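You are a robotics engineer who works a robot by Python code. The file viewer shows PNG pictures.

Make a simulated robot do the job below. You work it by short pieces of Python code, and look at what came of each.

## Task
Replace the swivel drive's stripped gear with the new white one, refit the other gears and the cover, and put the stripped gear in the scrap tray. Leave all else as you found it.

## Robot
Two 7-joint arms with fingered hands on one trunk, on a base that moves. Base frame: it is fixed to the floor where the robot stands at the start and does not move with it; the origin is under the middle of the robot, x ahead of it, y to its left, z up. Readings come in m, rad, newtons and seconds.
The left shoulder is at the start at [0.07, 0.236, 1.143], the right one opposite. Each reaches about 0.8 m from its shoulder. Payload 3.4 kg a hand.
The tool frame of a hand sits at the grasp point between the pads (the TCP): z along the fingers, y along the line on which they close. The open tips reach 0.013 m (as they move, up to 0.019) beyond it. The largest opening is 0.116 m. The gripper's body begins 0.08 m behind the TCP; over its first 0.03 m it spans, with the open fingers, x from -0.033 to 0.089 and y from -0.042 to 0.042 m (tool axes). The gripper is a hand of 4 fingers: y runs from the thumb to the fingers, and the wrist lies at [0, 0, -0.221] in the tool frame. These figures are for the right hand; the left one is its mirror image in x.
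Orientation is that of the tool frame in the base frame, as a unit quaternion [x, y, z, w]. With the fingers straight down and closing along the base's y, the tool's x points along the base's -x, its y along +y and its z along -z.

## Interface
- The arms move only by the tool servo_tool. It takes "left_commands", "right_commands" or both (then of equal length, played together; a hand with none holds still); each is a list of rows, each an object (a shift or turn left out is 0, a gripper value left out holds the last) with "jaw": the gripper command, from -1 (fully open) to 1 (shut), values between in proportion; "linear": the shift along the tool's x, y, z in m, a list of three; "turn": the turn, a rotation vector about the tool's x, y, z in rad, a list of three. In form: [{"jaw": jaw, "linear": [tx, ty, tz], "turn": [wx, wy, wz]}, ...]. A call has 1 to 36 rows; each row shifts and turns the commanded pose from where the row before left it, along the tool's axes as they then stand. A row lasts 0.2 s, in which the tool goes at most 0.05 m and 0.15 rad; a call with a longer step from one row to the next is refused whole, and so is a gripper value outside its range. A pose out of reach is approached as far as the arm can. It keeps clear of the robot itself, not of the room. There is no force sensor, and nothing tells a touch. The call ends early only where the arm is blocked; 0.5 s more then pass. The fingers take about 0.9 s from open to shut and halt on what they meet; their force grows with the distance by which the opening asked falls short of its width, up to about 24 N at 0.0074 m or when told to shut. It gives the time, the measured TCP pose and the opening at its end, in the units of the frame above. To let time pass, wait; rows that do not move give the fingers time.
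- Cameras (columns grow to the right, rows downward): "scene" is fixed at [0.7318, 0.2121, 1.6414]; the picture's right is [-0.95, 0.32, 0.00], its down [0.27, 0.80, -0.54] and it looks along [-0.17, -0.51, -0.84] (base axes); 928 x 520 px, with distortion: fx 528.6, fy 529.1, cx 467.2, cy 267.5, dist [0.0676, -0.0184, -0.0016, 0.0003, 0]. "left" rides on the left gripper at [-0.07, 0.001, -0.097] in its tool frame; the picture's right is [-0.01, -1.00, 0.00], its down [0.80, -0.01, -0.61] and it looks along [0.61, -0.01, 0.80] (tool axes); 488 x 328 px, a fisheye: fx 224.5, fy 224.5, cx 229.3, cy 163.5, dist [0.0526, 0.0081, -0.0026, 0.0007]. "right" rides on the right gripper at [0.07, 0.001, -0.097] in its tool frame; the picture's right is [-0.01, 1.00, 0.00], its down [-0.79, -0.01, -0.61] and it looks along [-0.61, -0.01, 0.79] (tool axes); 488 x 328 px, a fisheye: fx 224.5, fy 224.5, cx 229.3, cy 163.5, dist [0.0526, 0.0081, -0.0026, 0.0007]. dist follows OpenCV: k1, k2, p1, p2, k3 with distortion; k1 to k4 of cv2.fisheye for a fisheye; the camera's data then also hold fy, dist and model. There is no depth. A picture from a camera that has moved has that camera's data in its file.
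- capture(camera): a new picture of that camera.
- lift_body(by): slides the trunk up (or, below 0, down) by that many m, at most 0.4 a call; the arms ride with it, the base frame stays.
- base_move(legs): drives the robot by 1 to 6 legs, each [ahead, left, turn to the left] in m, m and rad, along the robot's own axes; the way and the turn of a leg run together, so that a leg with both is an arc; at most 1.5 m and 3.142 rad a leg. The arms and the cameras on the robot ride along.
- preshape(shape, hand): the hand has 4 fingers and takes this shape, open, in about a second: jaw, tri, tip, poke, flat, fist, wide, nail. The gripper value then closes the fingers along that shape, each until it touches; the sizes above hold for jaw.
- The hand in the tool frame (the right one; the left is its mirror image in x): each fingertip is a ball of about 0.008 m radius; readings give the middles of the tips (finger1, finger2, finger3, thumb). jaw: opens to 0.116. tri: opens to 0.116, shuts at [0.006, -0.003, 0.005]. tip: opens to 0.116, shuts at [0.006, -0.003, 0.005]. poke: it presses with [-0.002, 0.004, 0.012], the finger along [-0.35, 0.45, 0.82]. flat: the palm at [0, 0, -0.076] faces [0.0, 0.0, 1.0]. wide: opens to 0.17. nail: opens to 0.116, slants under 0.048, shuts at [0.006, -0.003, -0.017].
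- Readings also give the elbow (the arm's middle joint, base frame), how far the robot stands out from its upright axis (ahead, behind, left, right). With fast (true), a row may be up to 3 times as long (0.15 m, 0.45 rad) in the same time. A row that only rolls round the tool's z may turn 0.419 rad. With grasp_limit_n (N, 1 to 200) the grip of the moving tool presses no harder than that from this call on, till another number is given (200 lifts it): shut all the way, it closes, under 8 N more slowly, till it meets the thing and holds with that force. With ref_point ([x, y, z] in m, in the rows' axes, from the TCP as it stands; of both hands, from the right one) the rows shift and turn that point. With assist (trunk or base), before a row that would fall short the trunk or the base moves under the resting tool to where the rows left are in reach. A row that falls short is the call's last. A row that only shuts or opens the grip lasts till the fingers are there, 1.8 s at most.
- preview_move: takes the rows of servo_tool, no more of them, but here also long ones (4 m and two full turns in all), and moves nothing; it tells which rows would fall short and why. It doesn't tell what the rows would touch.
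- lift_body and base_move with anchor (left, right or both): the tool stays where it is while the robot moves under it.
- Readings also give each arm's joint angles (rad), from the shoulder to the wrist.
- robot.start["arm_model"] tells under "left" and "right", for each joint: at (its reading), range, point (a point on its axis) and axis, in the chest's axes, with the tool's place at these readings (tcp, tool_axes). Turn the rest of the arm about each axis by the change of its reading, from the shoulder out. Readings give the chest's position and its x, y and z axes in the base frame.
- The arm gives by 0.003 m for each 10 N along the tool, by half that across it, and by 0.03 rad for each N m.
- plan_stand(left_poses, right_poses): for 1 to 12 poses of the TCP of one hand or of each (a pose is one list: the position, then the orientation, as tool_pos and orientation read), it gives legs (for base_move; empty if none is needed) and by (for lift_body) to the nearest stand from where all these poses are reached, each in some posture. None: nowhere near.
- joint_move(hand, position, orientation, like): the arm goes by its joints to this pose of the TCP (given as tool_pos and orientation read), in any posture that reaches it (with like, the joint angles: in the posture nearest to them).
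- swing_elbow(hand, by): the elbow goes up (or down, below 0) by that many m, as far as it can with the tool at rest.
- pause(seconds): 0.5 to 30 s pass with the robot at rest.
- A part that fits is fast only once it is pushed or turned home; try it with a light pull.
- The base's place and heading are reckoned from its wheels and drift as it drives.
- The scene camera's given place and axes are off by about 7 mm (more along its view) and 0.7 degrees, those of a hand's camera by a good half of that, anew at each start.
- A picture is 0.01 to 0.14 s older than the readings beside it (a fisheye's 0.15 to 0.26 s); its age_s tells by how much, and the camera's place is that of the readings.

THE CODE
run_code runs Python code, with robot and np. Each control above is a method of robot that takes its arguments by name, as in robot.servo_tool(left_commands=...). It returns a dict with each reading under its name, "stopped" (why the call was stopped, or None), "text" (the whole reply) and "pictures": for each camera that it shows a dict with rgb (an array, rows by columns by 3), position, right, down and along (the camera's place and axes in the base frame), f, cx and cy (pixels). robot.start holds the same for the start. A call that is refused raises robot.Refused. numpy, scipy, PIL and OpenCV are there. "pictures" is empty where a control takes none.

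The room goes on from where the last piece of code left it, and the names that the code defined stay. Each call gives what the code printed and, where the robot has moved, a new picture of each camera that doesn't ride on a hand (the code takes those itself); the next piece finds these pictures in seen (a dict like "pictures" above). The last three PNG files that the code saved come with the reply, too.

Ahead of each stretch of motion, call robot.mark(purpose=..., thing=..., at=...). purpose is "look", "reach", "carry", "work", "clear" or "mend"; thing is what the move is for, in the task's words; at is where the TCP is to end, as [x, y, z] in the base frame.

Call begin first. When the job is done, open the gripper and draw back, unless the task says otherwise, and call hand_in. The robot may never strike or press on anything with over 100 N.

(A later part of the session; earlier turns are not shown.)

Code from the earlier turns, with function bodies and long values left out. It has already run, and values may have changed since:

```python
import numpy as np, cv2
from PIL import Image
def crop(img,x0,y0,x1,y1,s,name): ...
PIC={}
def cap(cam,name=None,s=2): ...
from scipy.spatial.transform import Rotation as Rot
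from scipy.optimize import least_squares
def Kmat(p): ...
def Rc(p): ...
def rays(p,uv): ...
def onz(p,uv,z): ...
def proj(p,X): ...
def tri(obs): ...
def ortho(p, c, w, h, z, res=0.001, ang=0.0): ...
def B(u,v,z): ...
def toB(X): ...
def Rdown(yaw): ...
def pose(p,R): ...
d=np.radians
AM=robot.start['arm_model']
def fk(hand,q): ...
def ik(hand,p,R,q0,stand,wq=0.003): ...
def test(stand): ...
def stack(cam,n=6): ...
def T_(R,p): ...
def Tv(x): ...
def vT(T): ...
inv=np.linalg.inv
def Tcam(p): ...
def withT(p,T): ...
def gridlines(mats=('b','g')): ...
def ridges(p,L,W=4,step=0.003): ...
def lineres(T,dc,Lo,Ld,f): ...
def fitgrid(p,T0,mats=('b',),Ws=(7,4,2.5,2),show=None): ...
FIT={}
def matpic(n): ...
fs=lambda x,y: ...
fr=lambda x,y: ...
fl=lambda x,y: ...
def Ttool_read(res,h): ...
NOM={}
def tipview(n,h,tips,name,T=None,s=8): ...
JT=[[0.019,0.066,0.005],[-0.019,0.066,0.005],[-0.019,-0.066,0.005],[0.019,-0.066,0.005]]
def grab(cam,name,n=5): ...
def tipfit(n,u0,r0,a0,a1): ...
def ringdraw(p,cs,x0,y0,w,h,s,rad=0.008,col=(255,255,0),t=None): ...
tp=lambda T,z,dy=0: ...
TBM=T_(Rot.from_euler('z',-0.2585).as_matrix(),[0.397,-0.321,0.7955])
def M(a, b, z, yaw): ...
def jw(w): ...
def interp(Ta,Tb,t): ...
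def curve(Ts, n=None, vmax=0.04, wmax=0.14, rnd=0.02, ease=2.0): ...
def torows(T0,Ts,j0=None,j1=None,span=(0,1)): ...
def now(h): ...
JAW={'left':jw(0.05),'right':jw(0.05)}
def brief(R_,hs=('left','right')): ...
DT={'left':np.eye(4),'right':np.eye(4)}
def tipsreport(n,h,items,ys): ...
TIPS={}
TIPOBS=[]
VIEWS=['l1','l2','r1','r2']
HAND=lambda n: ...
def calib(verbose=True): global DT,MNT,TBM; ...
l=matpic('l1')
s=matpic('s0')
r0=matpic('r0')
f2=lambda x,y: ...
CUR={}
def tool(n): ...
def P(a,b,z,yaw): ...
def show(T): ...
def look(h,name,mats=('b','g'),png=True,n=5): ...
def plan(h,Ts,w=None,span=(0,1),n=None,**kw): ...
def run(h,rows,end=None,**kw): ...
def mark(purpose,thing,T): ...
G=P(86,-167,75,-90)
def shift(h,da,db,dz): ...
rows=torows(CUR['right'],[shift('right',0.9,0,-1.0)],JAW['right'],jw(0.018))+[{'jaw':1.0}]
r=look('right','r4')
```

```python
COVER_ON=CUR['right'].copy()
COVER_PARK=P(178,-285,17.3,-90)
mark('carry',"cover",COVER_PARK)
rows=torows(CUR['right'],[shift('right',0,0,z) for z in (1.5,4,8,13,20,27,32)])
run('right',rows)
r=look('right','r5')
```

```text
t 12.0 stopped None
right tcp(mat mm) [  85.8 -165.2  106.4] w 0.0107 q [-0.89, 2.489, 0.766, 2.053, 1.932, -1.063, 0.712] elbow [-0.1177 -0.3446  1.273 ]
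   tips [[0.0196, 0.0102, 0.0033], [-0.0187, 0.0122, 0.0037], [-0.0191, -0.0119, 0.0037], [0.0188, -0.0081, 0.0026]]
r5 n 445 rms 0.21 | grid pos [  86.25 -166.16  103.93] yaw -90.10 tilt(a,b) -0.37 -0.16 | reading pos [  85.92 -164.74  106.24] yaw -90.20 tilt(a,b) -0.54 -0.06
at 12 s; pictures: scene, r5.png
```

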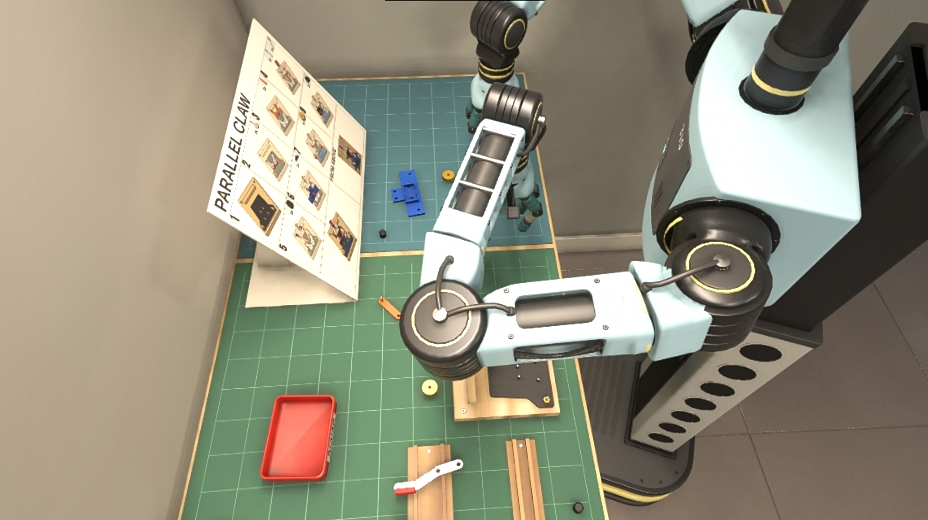

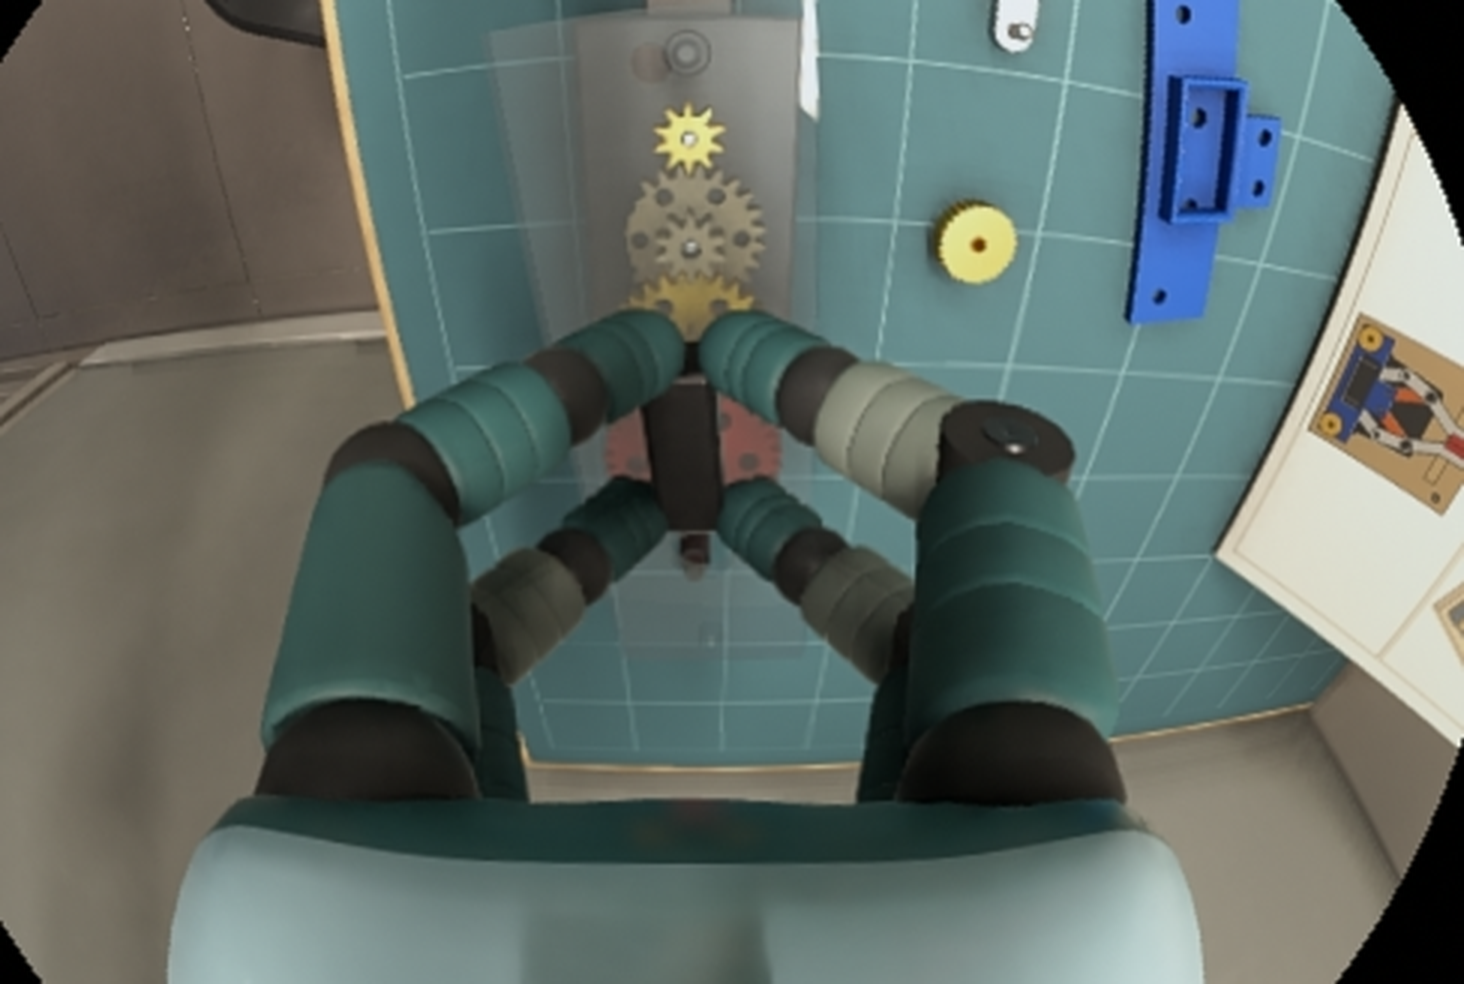

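```python
rows=plan('right',[P(160,-262,98,-90),P(178,-285,65,-90),P(178,-285,21,-90)],vmax=0.025,rnd=0.015,ease=2.5)
print(len(rows)); run('right',rows)
r=look('right','r6')
```

```text
11
t 14.2 stopped None
right tcp(mat mm) [ 176.2 -282.    58.8] w 0.0095 q [-1.162, 2.552, 0.747, 1.454, 2.032, -1.063, 0.22] elbow [-0.0764 -0.3442  1.217 ]
   tips [[0.0184, 0.0084, 0.0027], [-0.0187, 0.0122, 0.0037], [-0.0191, -0.0119, 0.0037], [0.0194, -0.009, 0.0032]]
t: 14.2
left_tool_pos: [0.4947, -0.2945, 0.926]
left_orientation: [-0.61, 0.792, 0.0, -0.003]
left_grip_width: 0.0503
left_shape: jaw
left_fingertips: [[-0.0188, 0.0331, 0.0045], [0.0186, 0.0332, 0.0036], [0.0192, -0.0333, 0.005], [-0.0197, -0.0329, 0.0037]]
left_joint angles: [1.386, 0.496, -1.395, 2.138, -1.663, 1.724, 1.995]
left_elbow: [0.6641, -0.0383, 1.1038]
right_tool_pos: [0.4954, -0.6367, 0.8609]
right_orientation: [0.791, 0.612, 0.001, 0.0]
right_grip_width: 0.0095
right_shape: jaw
right_fingertips: [[0.0184, 0.0084, 0.0027], [-0.0187, 0.0122, 0.0037], [-0.0191, -0.0119, 0.0037], [0.0194, -0.009, 0.0032]]
right_joint angles: [-1.162, 2.552, 0.747, 1.454, 2.032, -1.063, 0.22]
right_elbow: [0.2211, -0.6027, 1.217]
right hand out of reach, approached as far as the arm can: row 9 (row 9: joint 1, 2 at its end (1 is at the shoulder); short by 0.016 m and 0.0 rad)
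right joints allow a turn about the tool's z of: [2.793, -3.142]
trunk travel left (down, up): [-0.65, 0.29]
robot x, y, heading: [0.2034, -0.1241, -0.633]
stands out: [0.599, 0.263, 0.402, 0.45]
chest position: [0.2029, -0.1285, 1.1449]
chest axes: [[0.8063, -0.5915, -0.003], [0.5915, 0.8063, 0.0005], [0.0021, -0.0022, 1.0]]
r6 n 446 rms 0.21 | grid pos [ 176.5  -283.57   60.87] yaw -89.66 tilt(a,b) -0.01 0.40 | reading pos [ 176.01 -283.37   58.52] yaw -89.59 tilt(a,b) 0.21 0.19
at 14 s; pictures: scene, r6.png
```

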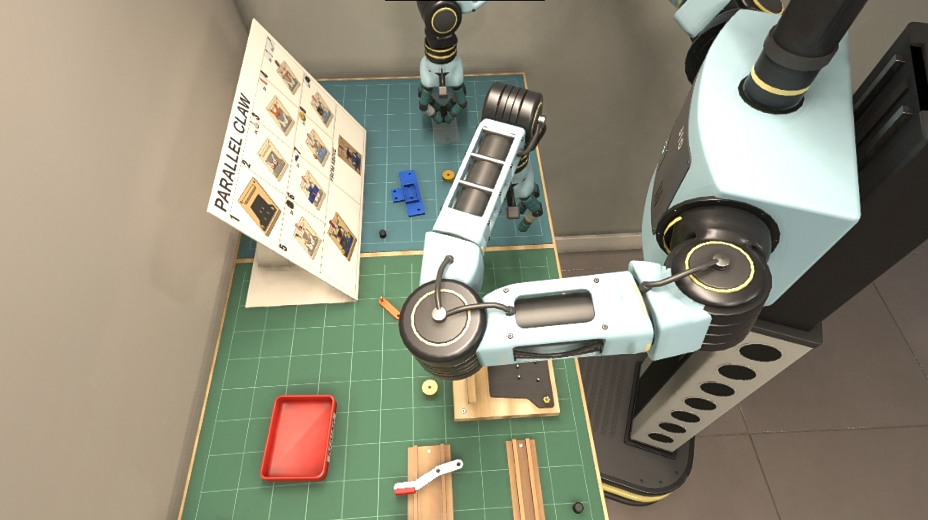

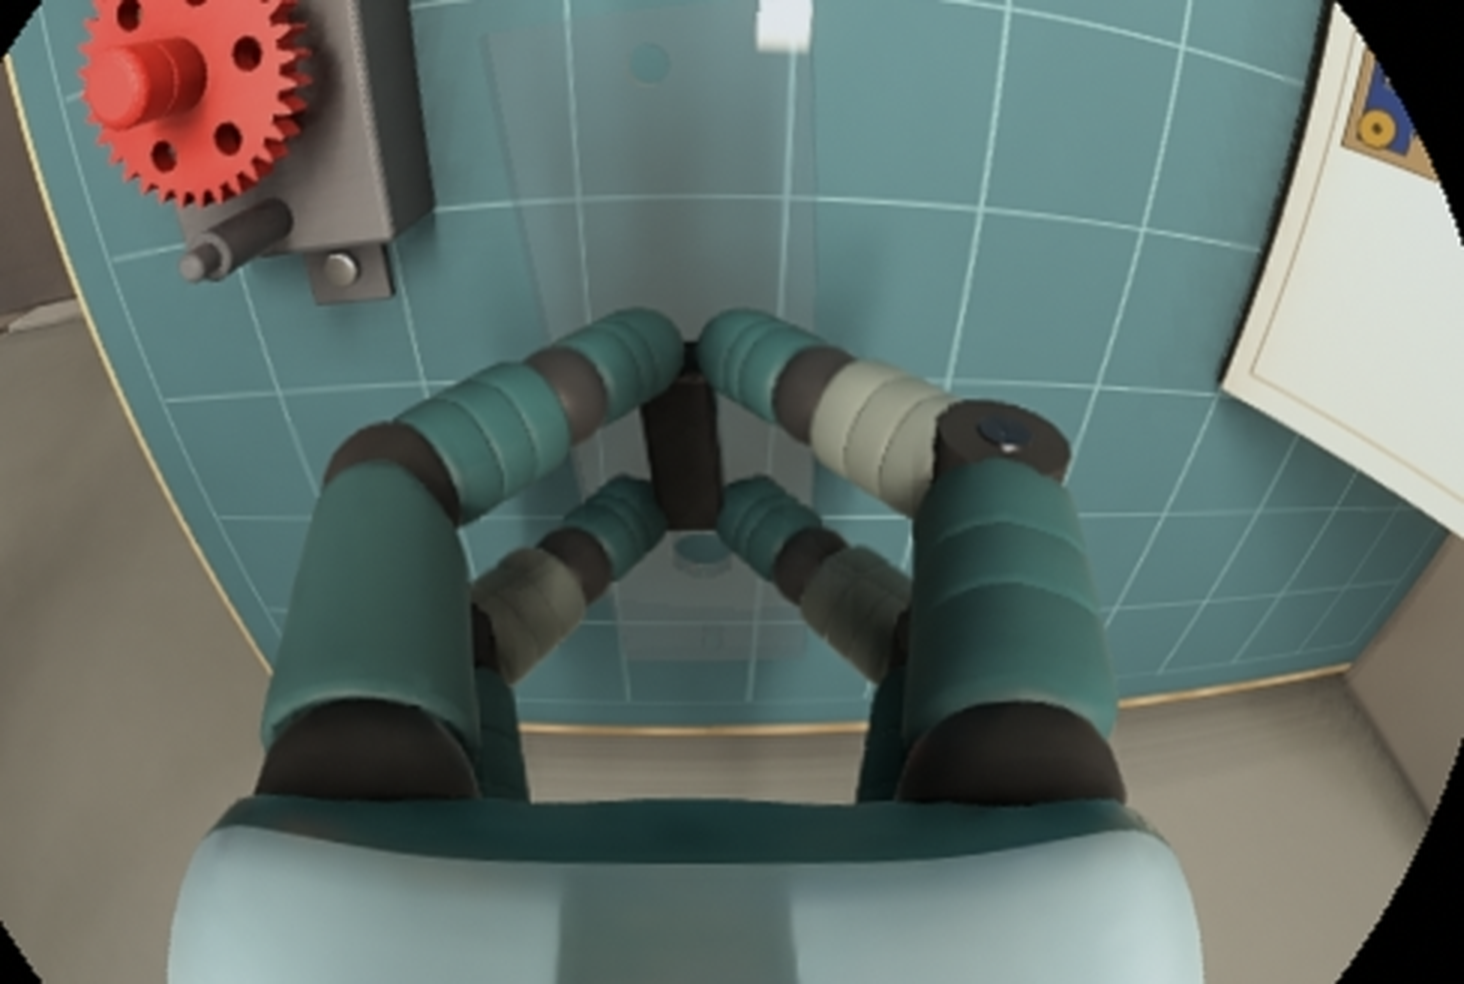

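```python
def ikm(hand,Tm,q0,zc):
    Tb=TBM@Tm; Rb=Rot.from_euler('z',-0.633).as_matrix(); c=np.array([0.203,-0.1285,zc])
    pc=Rb.T@(Tb[:3,3]-c); Rc_=Rb.T@Tb[:3,:3]; rg=np.array(AM[hand]['range'])
    def f(q):
        Pp,Q,_,_=fk(hand,q); m=np.minimum(q-rg[:,0],rg[:,1]-q)
        return np.r_[Pp-pc,0.2*Rot.from_matrix(Rc_.T@Q).as_rotvec(),0.004*np.exp(-m/0.15),0.0003*(q-q0)]
    o=least_squares(f,q0); q=o.x; m=np.minimum(q-rg[:,0],rg[:,1]-q); pts=fk(hand,q)[2]
    return q,np.linalg.norm(o.fun[:6]),m.min(),toB(Rb@pts[3]+c)
qr=np.array([-0.96,2.5,0.73,2.0,1.9,-1.0,0.7]); ql=np.array([1.386,0.496,-1.395,2.138,-1.663,1.724,1.995])
for zc in (1.143,1.10,1.07,1.04):
    print(zc)
    for h,n,T,q0_ in [('right','cover park',P(178,-285,17,-90),qr),('right','red park',P(86,-320,20,-90),qr),('right','yellow',P(86,-175,55,-90),qr),('right','up',P(86,-170,120,-90),qr),('right','wait',P(86,-360,110,-90),qr),
        ('left','beige',P(86,-165,48,90),ql),('left','beige up',P(86,-165,110,90),ql),('left','green',P(86,90,20,90),ql),('left','white',P(126,642,20,90),np.array([1.35,2.3,-1.86,1.93,-1.59,1.1,0])),('left','tray',P(420,370,30,0),np.array([1.15,1.09,-1.25,1.28,-1.74,1.46,-0.74]))]:
        q,e,m,el=ikm(h,T,q0_,zc); print('  ',h,n,np.round(q,2),'err %.4f margin %.2f'%(e,m),el)
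```

```text
1.143
   right cover park [-1.22  2.63  0.65  1.39  2.1  -0.94  0.18] err 0.0021 margin -0.07 [-0.0587 -0.3324  1.2067]
   right red park [-1.    2.38  0.44  1.74  1.96 -0.86  0.21] err 0.0001 margin 0.15 [-0.1293 -0.3697  1.2342]
   right yellow [-1.04  2.47  0.75  2.02  1.78 -0.99  0.74] err 0.0002 margin 0.09 [-0.1023 -0.3527  1.2398]
   right up [-0.95  2.4   0.87  2.05  1.88 -1.17  0.71] err 0.0001 margin 0.16 [-0.1251 -0.3584  1.255 ]
   right wait [-0.83  2.23  0.53  1.69  1.99 -1.15  0.07] err 0.0000 margin 0.33 [-0.1751 -0.3807  1.2475]
   left beige [ 1.37 -0.3  -1.58  1.04 -1.77  1.52  1.72] err 0.0002 margin 0.10 [0.1234 0.1144 1.0919]
   left beige up [ 1.55 -0.29 -1.58  1.08 -1.59  1.56  1.75] err 0.0002 margin 0.11 [0.1302 0.1145 1.1371]
   left green [ 1.38  0.63 -1.74  2.21 -1.87  1.44  1.98] err 0.0000 margin 0.31 [0.1993 0.3512 1.0924]
   left white [ 0.91  2.24 -1.66  1.87 -1.32  0.89 -0.1 ] err 0.0000 margin 0.33 [-0.093   0.5655  1.2301]
   left tray [ 1.24  1.05 -1.36  1.16 -1.69  1.44 -1.1 ] err 0.0000 margin 0.57 [0.1573 0.4579 1.0966]
1.1
   right cover park [-1.16  2.57  0.72  1.43  2.07 -1.05  0.2 ] err 0.0010 margin -0.01 [-0.0727 -0.3393  1.1782]
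   right red park [-0.91  2.31  0.5   1.78  1.95 -0.99  0.22] err 0.0000 margin 0.24 [-0.1523 -0.3754  1.2004]
   right yellow [-0.97  2.42  0.82  2.04  1.85 -1.11  0.7 ] err 0.0001 margin 0.15 [-0.1198 -0.3578  1.2077]
   right up [-0.9   2.37  0.96  2.03  1.95 -1.28  0.68] err 0.0000 margin 0.20 [-0.1376 -0.3605  1.2197]
   right wait [-0.77  2.19  0.6   1.68  1.99 -1.28  0.07] err 0.0000 margin 0.37 [-0.1878 -0.3818  1.2087]
   left beige [ 1.49 -0.3  -1.58  1.07 -1.64  1.55  1.74] err 0.0002 margin 0.11 [0.1292 0.1145 1.0799]
   left beige up [ 1.67 -0.3  -1.58  1.07 -1.46  1.58  1.74] err 0.0002 margin 0.10 [0.1285 0.1146 1.1262]
   left green [ 1.51  0.64 -1.72  2.25 -1.72  1.46  2.  ] err 0.0000 margin 0.26 [0.2034 0.3515 1.0818]
   left white [ 1.03  2.33 -1.59  1.91 -1.34  1.07 -0.1 ] err 0.0000 margin 0.24 [-0.1219  0.5618  1.1846]
   left tray [ 1.4   1.08 -1.46  1.2  -1.63  1.5  -1.08] err 0.0000 margin 0.50 [0.1571 0.4633 1.0762]
1.07
   right cover park [-1.12  2.54  0.77  1.44  2.05 -1.13  0.2 ] err 0.0006 margin 0.02 [-0.0816 -0.3429  1.1566]
   right red park [-0.85  2.26  0.55  1.79  1.95 -1.09  0.21] err 0.0000 margin 0.30 [-0.1658 -0.3779  1.1748]
   right yellow [-0.93  2.39  0.88  2.04  1.9  -1.19  0.69] err 0.0001 margin 0.18 [-0.1303 -0.3601  1.1838]
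   right up [-0.87  2.35  1.02  2.01  2.   -1.36  0.67] err 0.0000 margin 0.21 [-0.1439 -0.3607  1.1944]
   right wait [-0.74  2.18  0.66  1.66  2.   -1.37  0.07] err 0.0000 margin 0.39 [-0.1934 -0.3815  1.1817]
   left beige [ 1.58 -0.29 -1.58  1.08 -1.56  1.57  1.75] err 0.0002 margin 0.11 [0.1303 0.1145 1.0724]
   left beige up [ 1.76 -0.3  -1.58  1.05 -1.38  1.6   1.73] err 0.0002 margin 0.10 [0.1244 0.1146 1.1179]
   left green [ 1.61  0.64 -1.7   2.27 -1.61  1.47  2.  ] err 0.0000 margin 0.25 [0.2039 0.3521 1.0749]
   left white [ 1.27  2.37 -1.57  1.93 -1.44  1.3  -0.08] err 0.0000 margin 0.20 [-0.1473  0.564   1.121 ]
   left tray [ 1.53  1.09 -1.57  1.21 -1.58  1.54 -1.07] err 0.0000 margin 0.47 [0.1571 0.465  1.0642]
1.04
   right cover park [-1.08  2.52  0.82  1.45  2.05 -1.21  0.21] err 0.0004 margin 0.05 [-0.0893 -0.3454  1.1339]
   right red park [-0.81  2.23  0.6   1.8   1.96 -1.18  0.21] err 0.0000 margin 0.34 [-0.1768 -0.3795  1.1482]
   right yellow [-0.9   2.36  0.94  2.03  1.94 -1.27  0.67] err 0.0000 margin 0.20 [-0.1389 -0.3614  1.1589]
   right up [-0.85  2.34  1.08  1.98  2.04 -1.45  0.66] err 0.0000 margin 0.22 [-0.1482 -0.36    1.1686]
   right wait [-0.72  2.17  0.72  1.63  2.01 -1.46  0.07] err 0.0000 margin 0.39 [-0.1964 -0.3803  1.1555]
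   left beige [ 1.67 -0.3  -1.58  1.07 -1.47  1.58  1.74] err 0.0002 margin 0.11 [0.1288 0.1146 1.0647]
   left beige up [ 1.85 -0.31 -1.58  1.01 -1.29  1.63  1.7 ] err 0.0003 margin 0.09 [0.1178 0.1143 1.1083]
   left green [ 1.7   0.65 -1.68  2.27 -1.5   1.48  1.99] err 0.0000 margin 0.24 [0.2022 0.3534 1.0682]
   left white [ 1.51  2.38 -1.54  1.93 -1.54  1.55 -0.07] err 0.0001 margin 0.18 [-0.1575  0.5655  1.0502]
   left tray [ 1.69  1.09 -1.71  1.21 -1.51  1.56 -1.08] err 0.0000 margin 0.44 [0.1568 0.4648 1.054 ]
at 14 s; pictures: none, as the robot has not moved
```

```python
for a,b in [(160,-320),(150,-335),(145,-350),(130,-355),(110,-360),(86,-310),(70,-305),(50,-305)]:
    q,e,m,el=ikm('right',P(a,b,17,-90),qr,1.143); print(a,b,np.round(q,2),'err %.4f margin %.2f'%(e,m),el)
def prev(h,rows): 
    t=robot.preview_move(**{h+'_commands':rows})['text']; t='\n'.join(x for x in t.split('\n') if 'fingertips' not in x); print('preview:',t); return 'every row is in reach' in t
for a,b in [(145,-350),(130,-355)]:
    prev('right',plan('right',[P(a,b,48,-90),P(a,b,15,-90)],vmax=0.025,rnd=0.012))
```

```text
160 -320 [-1.18  2.57  0.57  1.4   2.15 -0.92  0.08] err 0.0012 margin -0.03 [-0.0724 -0.3422  1.2123]
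150 -335 [-1.16  2.55  0.53  1.41  2.16 -0.91  0.04] err 0.0009 margin -0.01 [-0.0797 -0.347   1.2149]
145 -350 [-1.15  2.54  0.5   1.39  2.19 -0.9  -0.01] err 0.0008 margin -0.00 [-0.0832 -0.3494  1.2154]
130 -355 [-1.12  2.5   0.47  1.44  2.17 -0.88 -0.01] err 0.0005 margin 0.03 [-0.0943 -0.3554  1.2202]
110 -360 [-1.07  2.44  0.43  1.52  2.13 -0.87  0.01] err 0.0003 margin 0.08 [-0.11   -0.3629  1.2257]
86 -310 [-1.01  2.39  0.45  1.76  1.94 -0.85  0.25] err 0.0001 margin 0.15 [-0.1263 -0.3684  1.2337]
70 -305 [-0.97  2.35  0.43  1.84  1.89 -0.84  0.3 ] err 0.0001 margin 0.18 [-0.1386 -0.373   1.2361]
50 -305 [-0.92  2.29  0.38  1.91  1.83 -0.84  0.33] err 0.0000 margin 0.24 [-0.156  -0.379   1.2377]
preview: every row is in reach
preview: every row is in reach
at 14 s; pictures: scene
```

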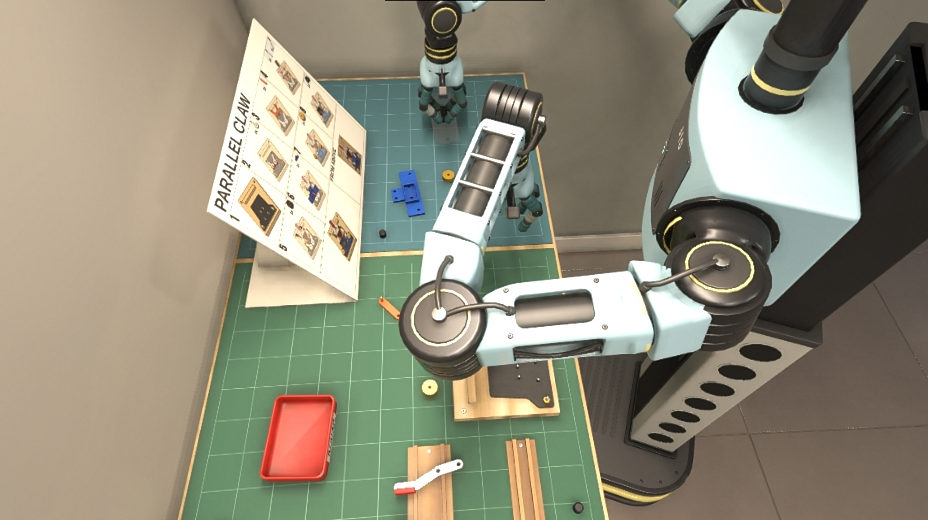

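```python
r=matpic('r6')
def axis_overlay(p,items,x0,y0,w,h,s):
    t=cv2.resize(p['rgb'][y0:y0+h,x0:x0+w],None,fx=s,fy=s,interpolation=cv2.INTER_CUBIC)
    for (a,b,z,rad,col) in items:
        an=np.linspace(0,2*np.pi,max(24,int(rad*6)))
        for q in proj(p,np.c_[a+rad*np.cos(an),b+rad*np.sin(an),np.full(len(an),z)]/1000): cv2.circle(t,(int((q[0]-x0+.5)*s),int((q[1]-y0+.5)*s)),1,col,-1)
    return t
Y=(255,255,0);C=(0,255,255);Mg=(255,0,255)
t=axis_overlay(r,[(86,-241,28,4,Y),(86,-241,55,4,C),(86,-241,60,2,Mg),(86,-206.8,50.5,6,Y),(86,-206.8,67,6,C),(86,-206.8,50.5,25.5,C),(86,-206.8,44.5,25.5,Y)],15,0,135,110,10)
Image.fromarray(t).save('a.png')
```

```text
at 14 s; pictures: a.png
```

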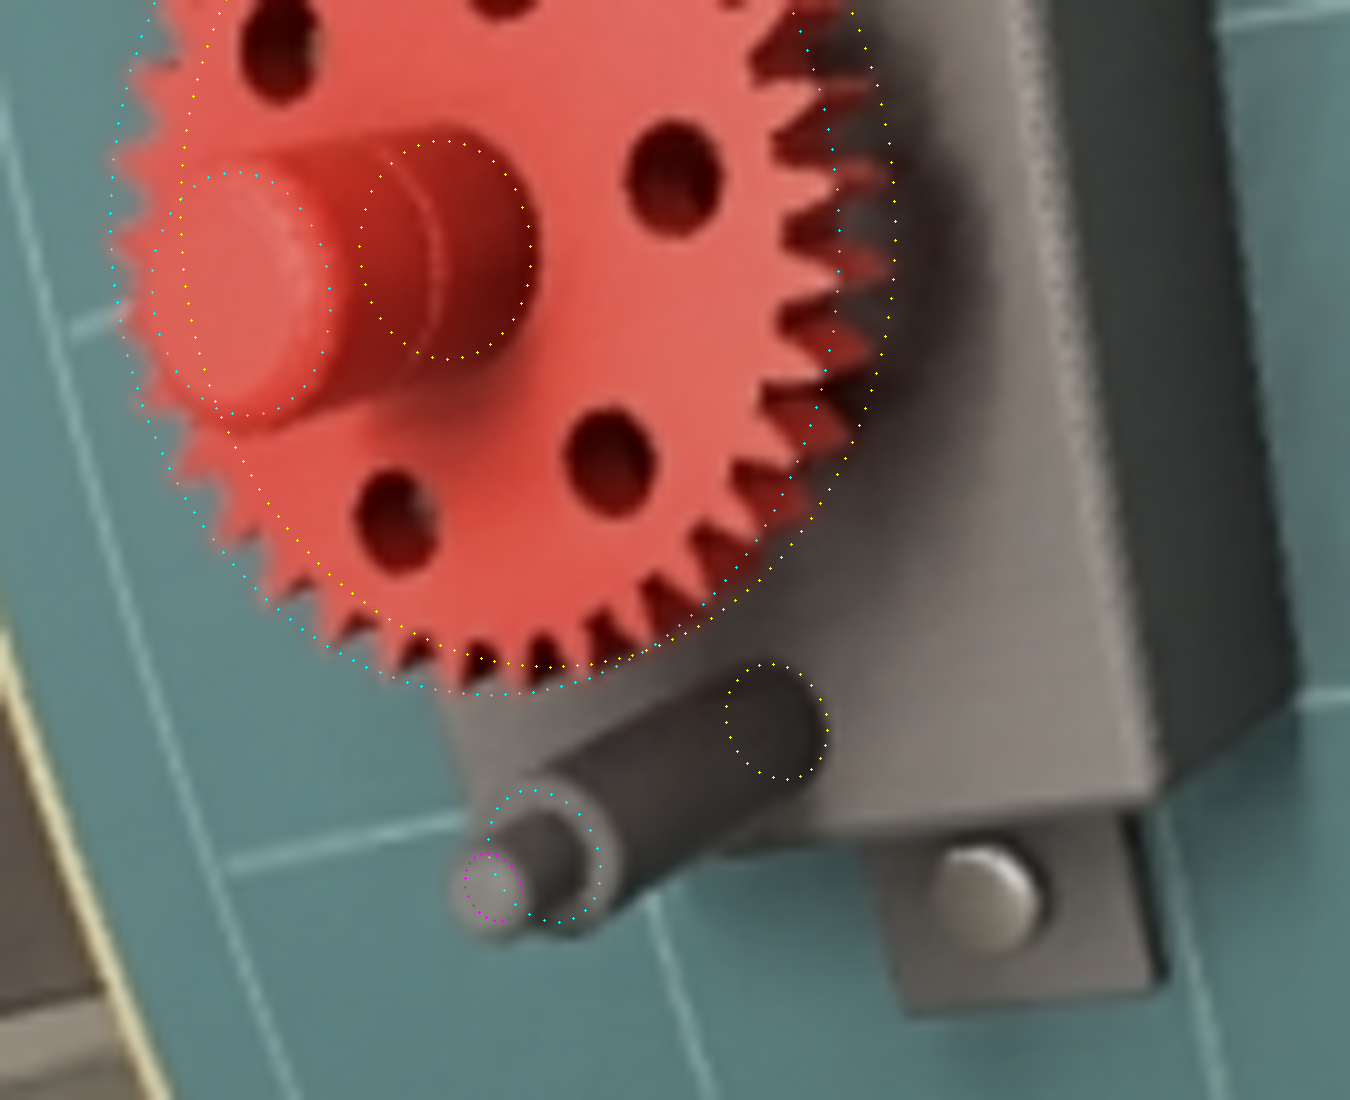

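```python
def resplot(n,name):
    T,info=FIT[n]; p=withT(PIC[n],np.eye(4)); res=lineres(T,info['dc'],info['Lo'],info['Ld'],224.5)
    uv=proj(p,info['dc']); im=cv2.resize(p['rgb'],None,fx=2,fy=2)//2
    for q,e in zip(uv,res): cv2.circle(im,(int(q[0]*2+1),int(q[1]*2+1)),int(1+abs(e)*8),(255,80,80) if e>0 else (80,200,255),1)
    return im
Image.fromarray(np.vstack([resplot('r5',0),resplot('r6',0)])).save('a.png')
names=['r0','r1','r2','r3','r4','r5','r6']
UV={n:proj(withT(PIC[n],np.eye(4)),FIT[n][1]['dc']) for n in names}
def f(x):
    out=[]
    for i,n in enumerate(names):
        p=withT(PIC[n],np.eye(4)); p['f']+=x[0]; p['fy']+=x[1]; p['cx']+=x[2]; p['cy']+=x[3]; p['dist']=p['dist']+np.r_[x[4],x[5],0,0]*0.01
        info=FIT[n][1]; out.append(lineres(FIT[n][0]@Tv(x[6+6*i:12+6*i]*0.001),rays(p,UV[n]),info['Lo'],info['Ld'],224.5))
    return np.concatenate(out)
o=least_squares(f,np.zeros(6+6*len(names))); print(f(o.x*0).std(),o.fun.std(),o.x[:6]); print(o.x[6:].reshape(-1,6))
r=look('right','r6b',png=False)
```

```text
0.18610134514898913 0.17438747496242948 [ 2.5837  3.0609 -1.0376 -0.4424 -0.5885  0.0632]
[[-0.4077 -1.7742 -4.1255 -2.9123 -3.5839 -0.0715]
 [-0.6075 -2.0319 -3.9341 -3.6044 -2.9423 -0.0658]
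 [-0.3071 -1.3751 -2.8286 -3.243  -3.3509 -0.0518]
 [-0.3049 -1.0713 -2.3205 -3.1656 -3.2312 -0.0141]
 [-0.3944 -1.0453 -2.2313 -2.9665 -2.7398  0.0761]
 [-0.3168 -1.2931 -2.6667 -3.4546 -3.1743 -0.2307]
 [-0.1078 -0.9071 -2.1427 -2.651  -4.0946 -0.1413]]
r6b n 447 rms 0.21 | grid pos [ 176.49 -283.56   60.87] yaw -89.66 tilt(a,b) -0.00 0.39 | reading pos [ 176.01 -283.37   58.52] yaw -89.59 tilt(a,b) 0.21 0.19
at 14 s; pictures: a.png
```

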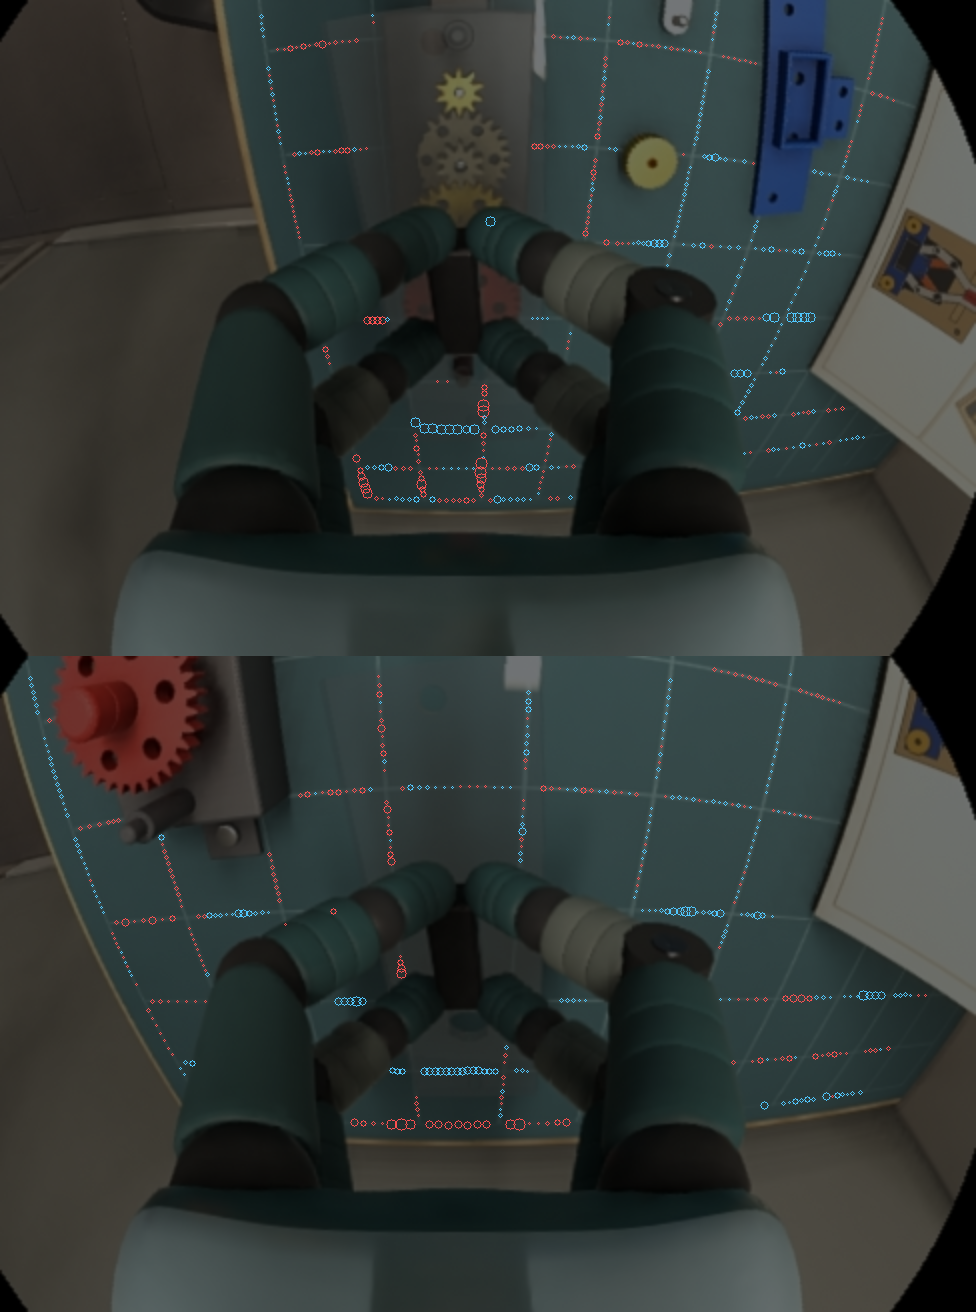

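```python
for i in range(5):
    p=robot.capture(camera='right')['pictures']['right']; T,info=fitgrid(p,FIT['r6'][0],('b',),Ws=(2,2))
    print(p['age_s'],show(T@inv(MNT['right'])),p['position'])
print(robot.preview_move(right_commands=[{'linear':[0,0,0]}])['text'])
```

```text
0.237 pos [ 176.5  -283.56   60.87] yaw -89.66 tilt(a,b) -0.01 0.39 [ 0.5123 -0.5711  0.9579]
0.237 pos [ 176.5  -283.56   60.87] yaw -89.66 tilt(a,b) -0.00 0.39 [ 0.5123 -0.5711  0.9579]
0.237 pos [ 176.49 -283.56   60.87] yaw -89.66 tilt(a,b) -0.00 0.39 [ 0.5123 -0.5711  0.9579]
0.237 pos [ 176.5  -283.56   60.87] yaw -89.66 tilt(a,b) -0.01 0.39 [ 0.5123 -0.5711  0.9579]
0.237 pos [ 176.5  -283.57   60.87] yaw -89.66 tilt(a,b) -0.00 0.40 [ 0.5123 -0.5711  0.9579]
every row is in reach
right fingertips at the last pose, as now bent (base frame): [[0.508, -0.621, 0.859], [0.501, -0.659, 0.858], [0.478, -0.653, 0.858], [0.49, -0.617, 0.859]]
at 14 s; pictures: scene
```

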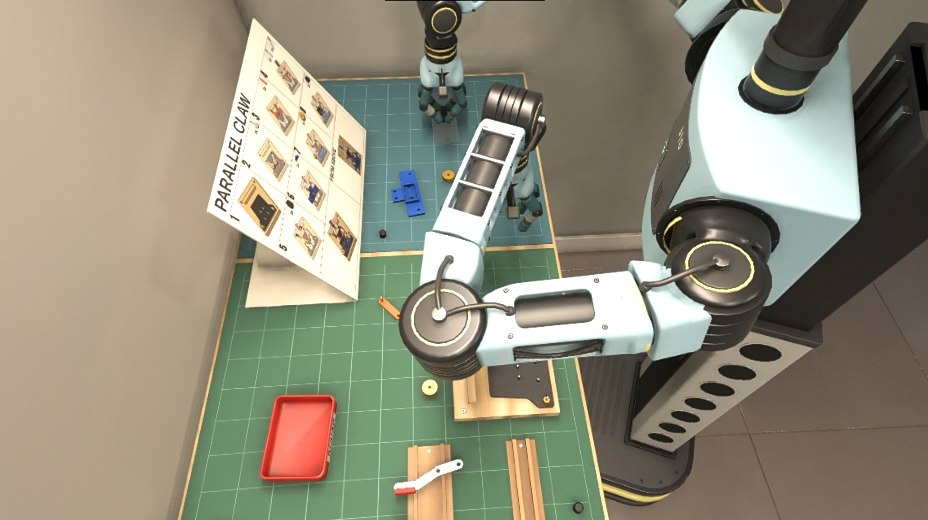

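```python
Z=[{'linear':[0,0,0]}]
CUR['right']=inv(TBM)@Tcam(PIC['r6'])@inv(NOM['right']); CUR['right'][0,3]+=0.0005
COVER_PARK=P(120,-358,20,-90); mark('carry','cover',COVER_PARK)
rows=plan('right',[P(165,-348,54,-90),P(122,-358,42,-90),COVER_PARK],vmax=0.022,rnd=0.01,ease=2.5)+Z
if prev('right',rows): run('right',rows)
r=look('right','r7',n=2)
```

```text
preview: every row is in reach
t 16.6 stopped None
right tcp(mat mm) [ 118.3 -357.7   21.6] w 0.0097 q [-1.126, 2.374, 0.583, 1.513, 1.991, -0.96, 0.079] elbow [-0.1199 -0.3722  1.2109]
   tips [[0.0184, 0.0084, 0.0027], [-0.0187, 0.0122, 0.0037], [-0.0191, -0.0119, 0.0037], [0.0194, -0.009, 0.0032]]
r7 n 419 rms 0.15 | grid pos [ 118.77 -358.59   21.58] yaw -90.10 tilt(a,b) 0.20 -0.17 | reading pos [ 119.59 -357.43   21.46] yaw -90.19 tilt(a,b) 0.16 -0.34
at 17 s; pictures: scene, r7.png
```

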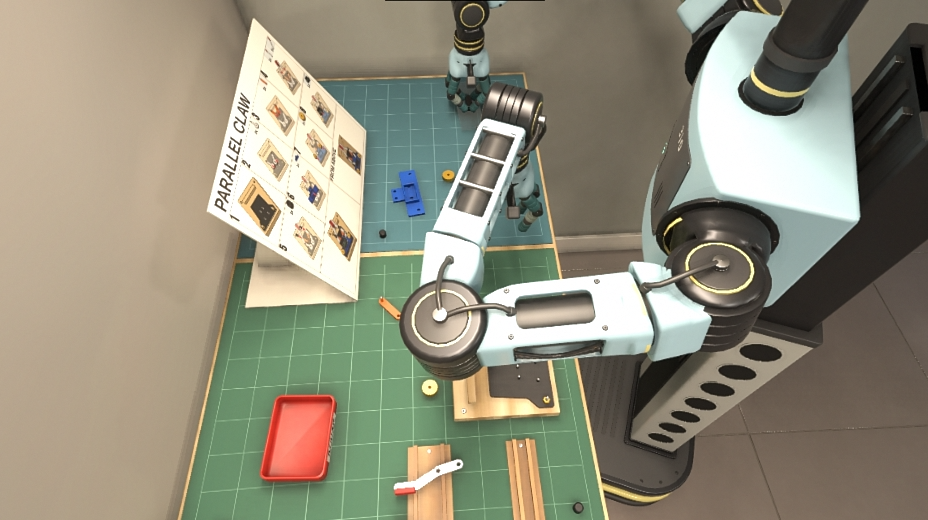

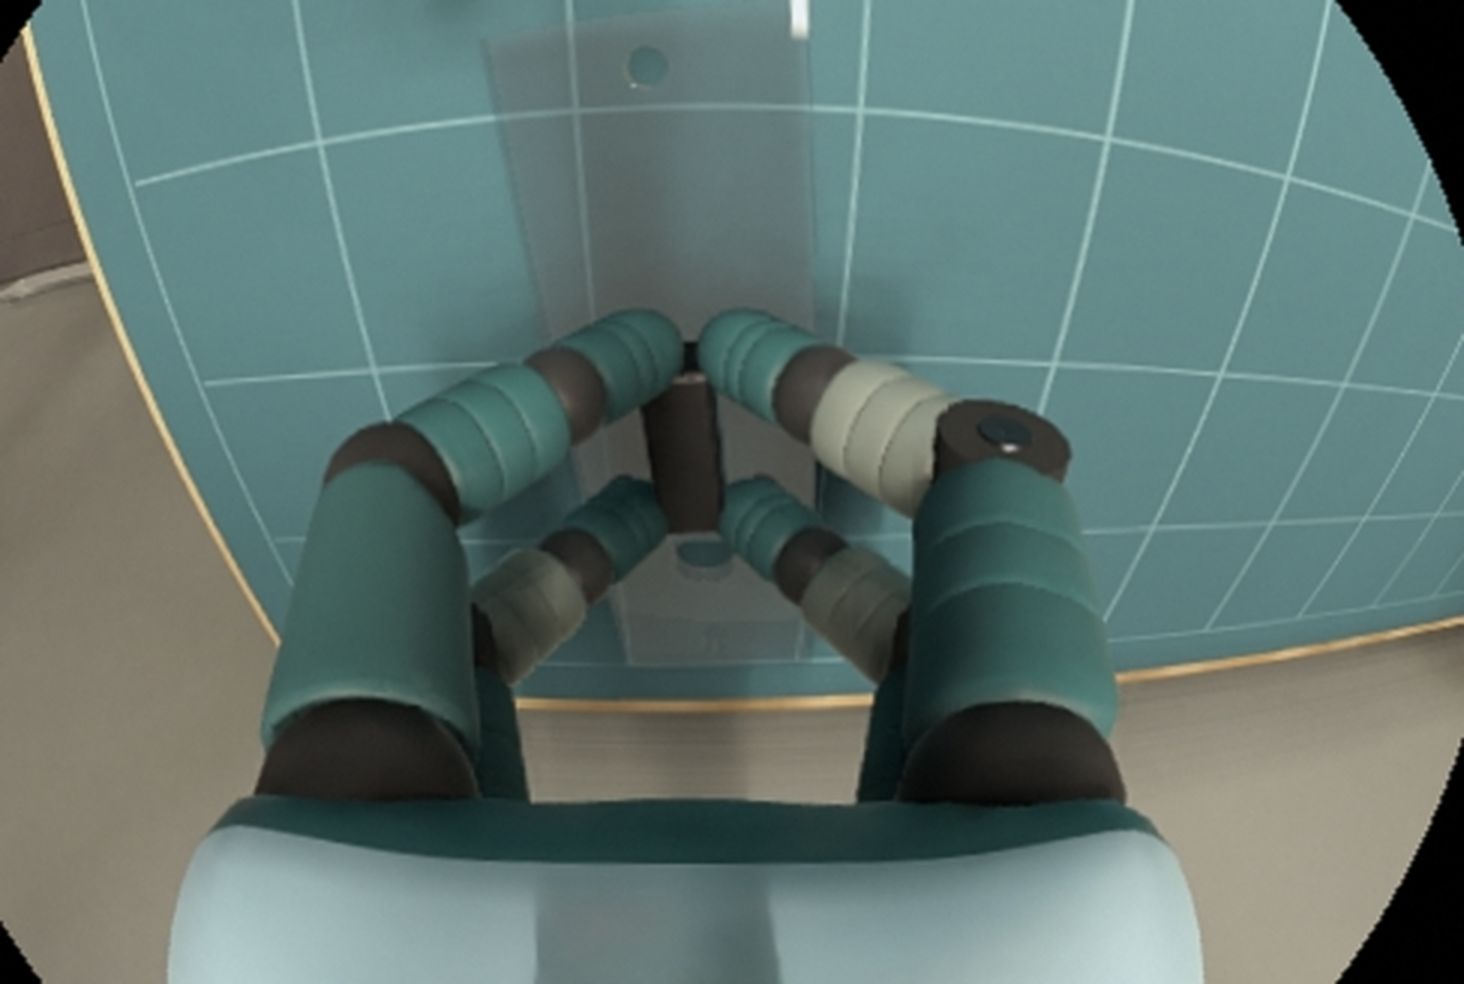

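```python
mark('clear','cover',P(119,-358,60,-90))
rows=torows(CUR['right'],[shift('right',0,0,-0.8)])+[{'jaw':jw(0.028)}]
run('right',rows)
r=look('right','r8',n=2,png=False)
mark('reach','red gear',P(86,-215,65,-90))
rows=plan('right',[shift('right',0,0,40),P(100,-290,100,-90),P(86,-216,108,-90)],vmax=0.035,rnd=0.02,ease=2)
if prev('right',rows): run('right',rows)
R_=robot.preshape(shape='tri',hand='right'); JAW['right']=-1; brief(R_,('right',))
r=look('right','r9',n=3)
```

```text
t 18.0 stopped None
right tcp(mat mm) [ 118.7 -357.6   20.8] w 0.0285 q [-1.129, 2.372, 0.585, 1.511, 1.995, -0.96, 0.077] elbow [-0.1238 -0.3726  1.214 ]
   tips [[0.0193, 0.0201, 0.0034], [-0.0188, 0.0222, 0.004], [-0.0195, -0.0222, 0.0039], [0.0188, -0.0217, 0.0045]]
r8 n 407 rms 0.17 | grid pos [ 119.01 -358.59   19.6 ] yaw -90.17 tilt(a,b) 0.16 -0.04 | reading pos [ 119.3  -357.05   19.55] yaw -90.22 tilt(a,b) 0.13 -0.09
preview: every row is in reach
t 20.2 stopped None
right tcp(mat mm) [  84.9 -214.5  108.7] w 0.0287 q [-0.843, 2.391, 0.679, 2.012, 1.929, -1.075, 0.564] elbow [-0.1432 -0.358   1.2719]
   tips [[0.0197, 0.0219, 0.0055], [-0.0188, 0.0222, 0.004], [-0.0195, -0.0222, 0.0039], [0.0188, -0.0217, 0.0045]]
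t 21.1 stopped None
right tcp(mat mm) [  84.8 -214.3  108.7] w 0.1145 q [-0.843, 2.389, 0.679, 2.012, 1.929, -1.075, 0.562] elbow [-0.1432 -0.358   1.2719]
   tips [[0.0185, 0.064, 0.0039], [-0.0198, 0.0644, 0.0049], [-0.0193, -0.0643, 0.0058], [0.0192, -0.0651, 0.0051]]
r9 n 498 rms 0.22 | grid pos [  86.35 -215.74  108.11] yaw -90.11 tilt(a,b) 0.19 -0.03 | reading pos [  86.81 -215.02  108.32] yaw -90.15 tilt(a,b) 0.22 -0.13
at 21 s; pictures: scene, r9.png
```

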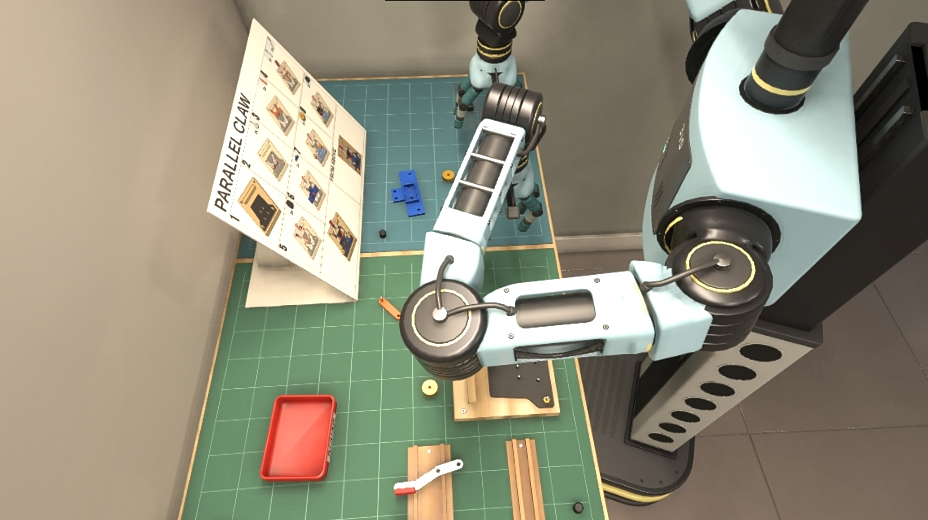

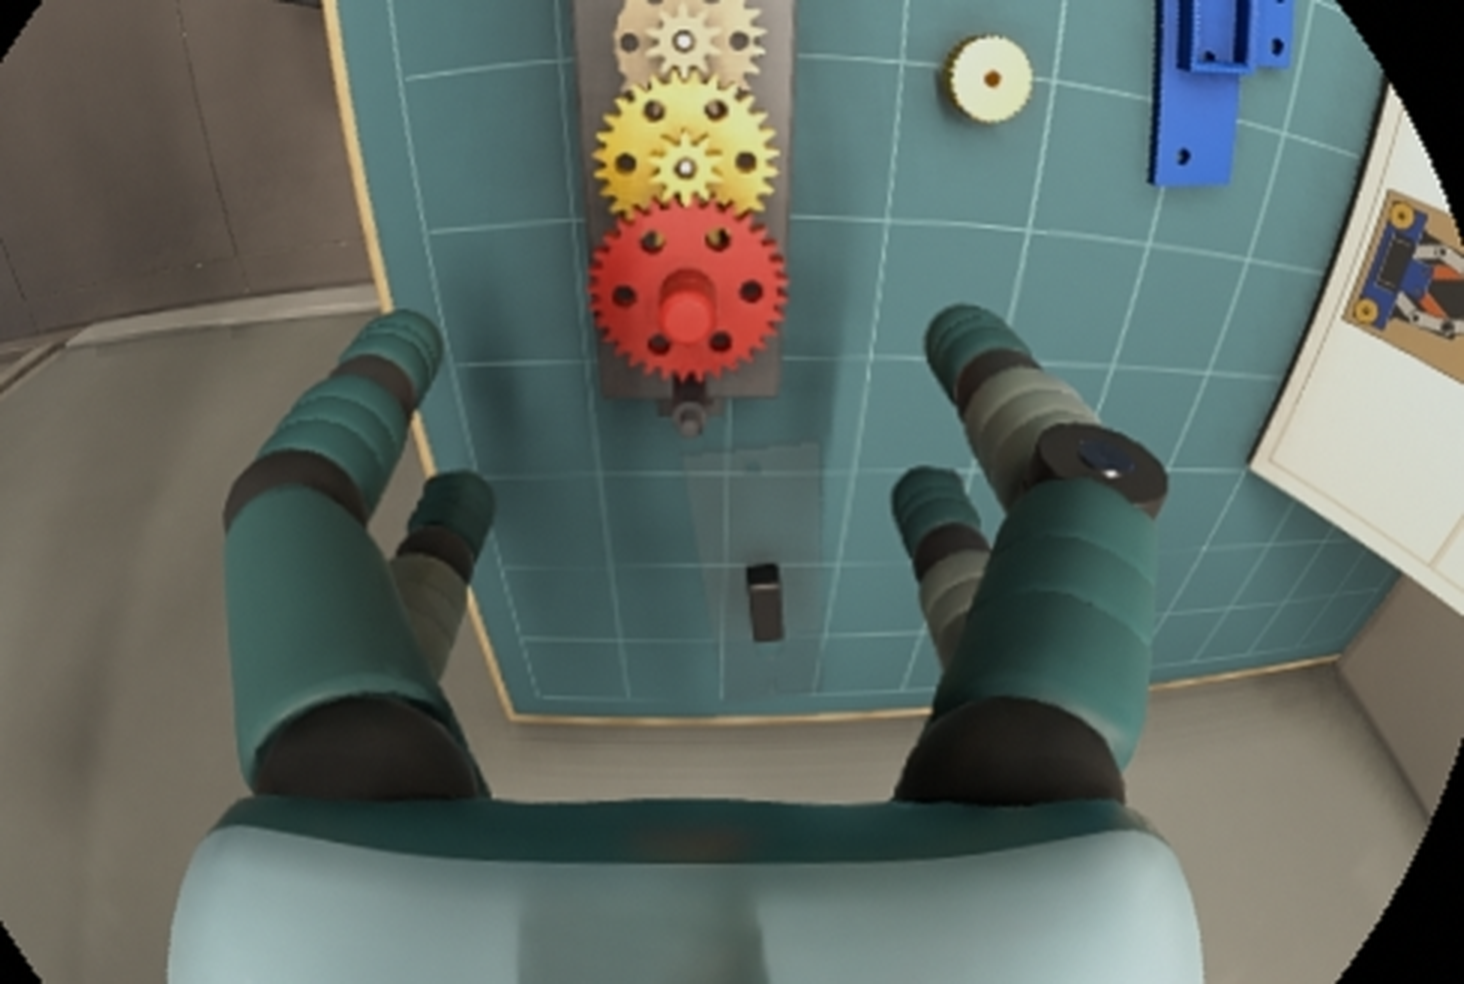

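```python
r=matpic('r9')
Image.fromarray(np.vstack([ortho(r,(0.086,-0.19),0.13,0.06,0.0505,0.0001,0),ortho(r,(0.086,-0.19),0.13,0.06,0.0435,0.0001,0)])).save('a.png')
mark('reach','red gear',P(86,-225.8,65.5,-90))
rows=plan('right',[P(86,-225.8,90,-90)],w=0.028,n=5)+Z
run('right',rows)
r=look('right','r10',n=3)
```

```text
t 22.9 stopped None
right tcp(mat mm) [  84.8 -224.4   90.2] w 0.0273 q [-0.885, 2.386, 0.654, 1.984, 1.906, -1.047, 0.538] elbow [-0.1373 -0.3604  1.2598]
   tips [[0.0189, 0.0197, 0.0041], [-0.0188, 0.0219, 0.0042], [-0.0192, -0.0199, 0.0036], [0.0192, -0.0193, 0.0044]]
r10 n 492 rms 0.22 | grid pos [  86.14 -225.68   89.85] yaw -90.15 tilt(a,b) -0.43 0.09 | reading pos [  86.1  -223.46   89.53] yaw -90.17 tilt(a,b) -0.42 -0.04
at 23 s; pictures: scene, a.png, r10.png
```

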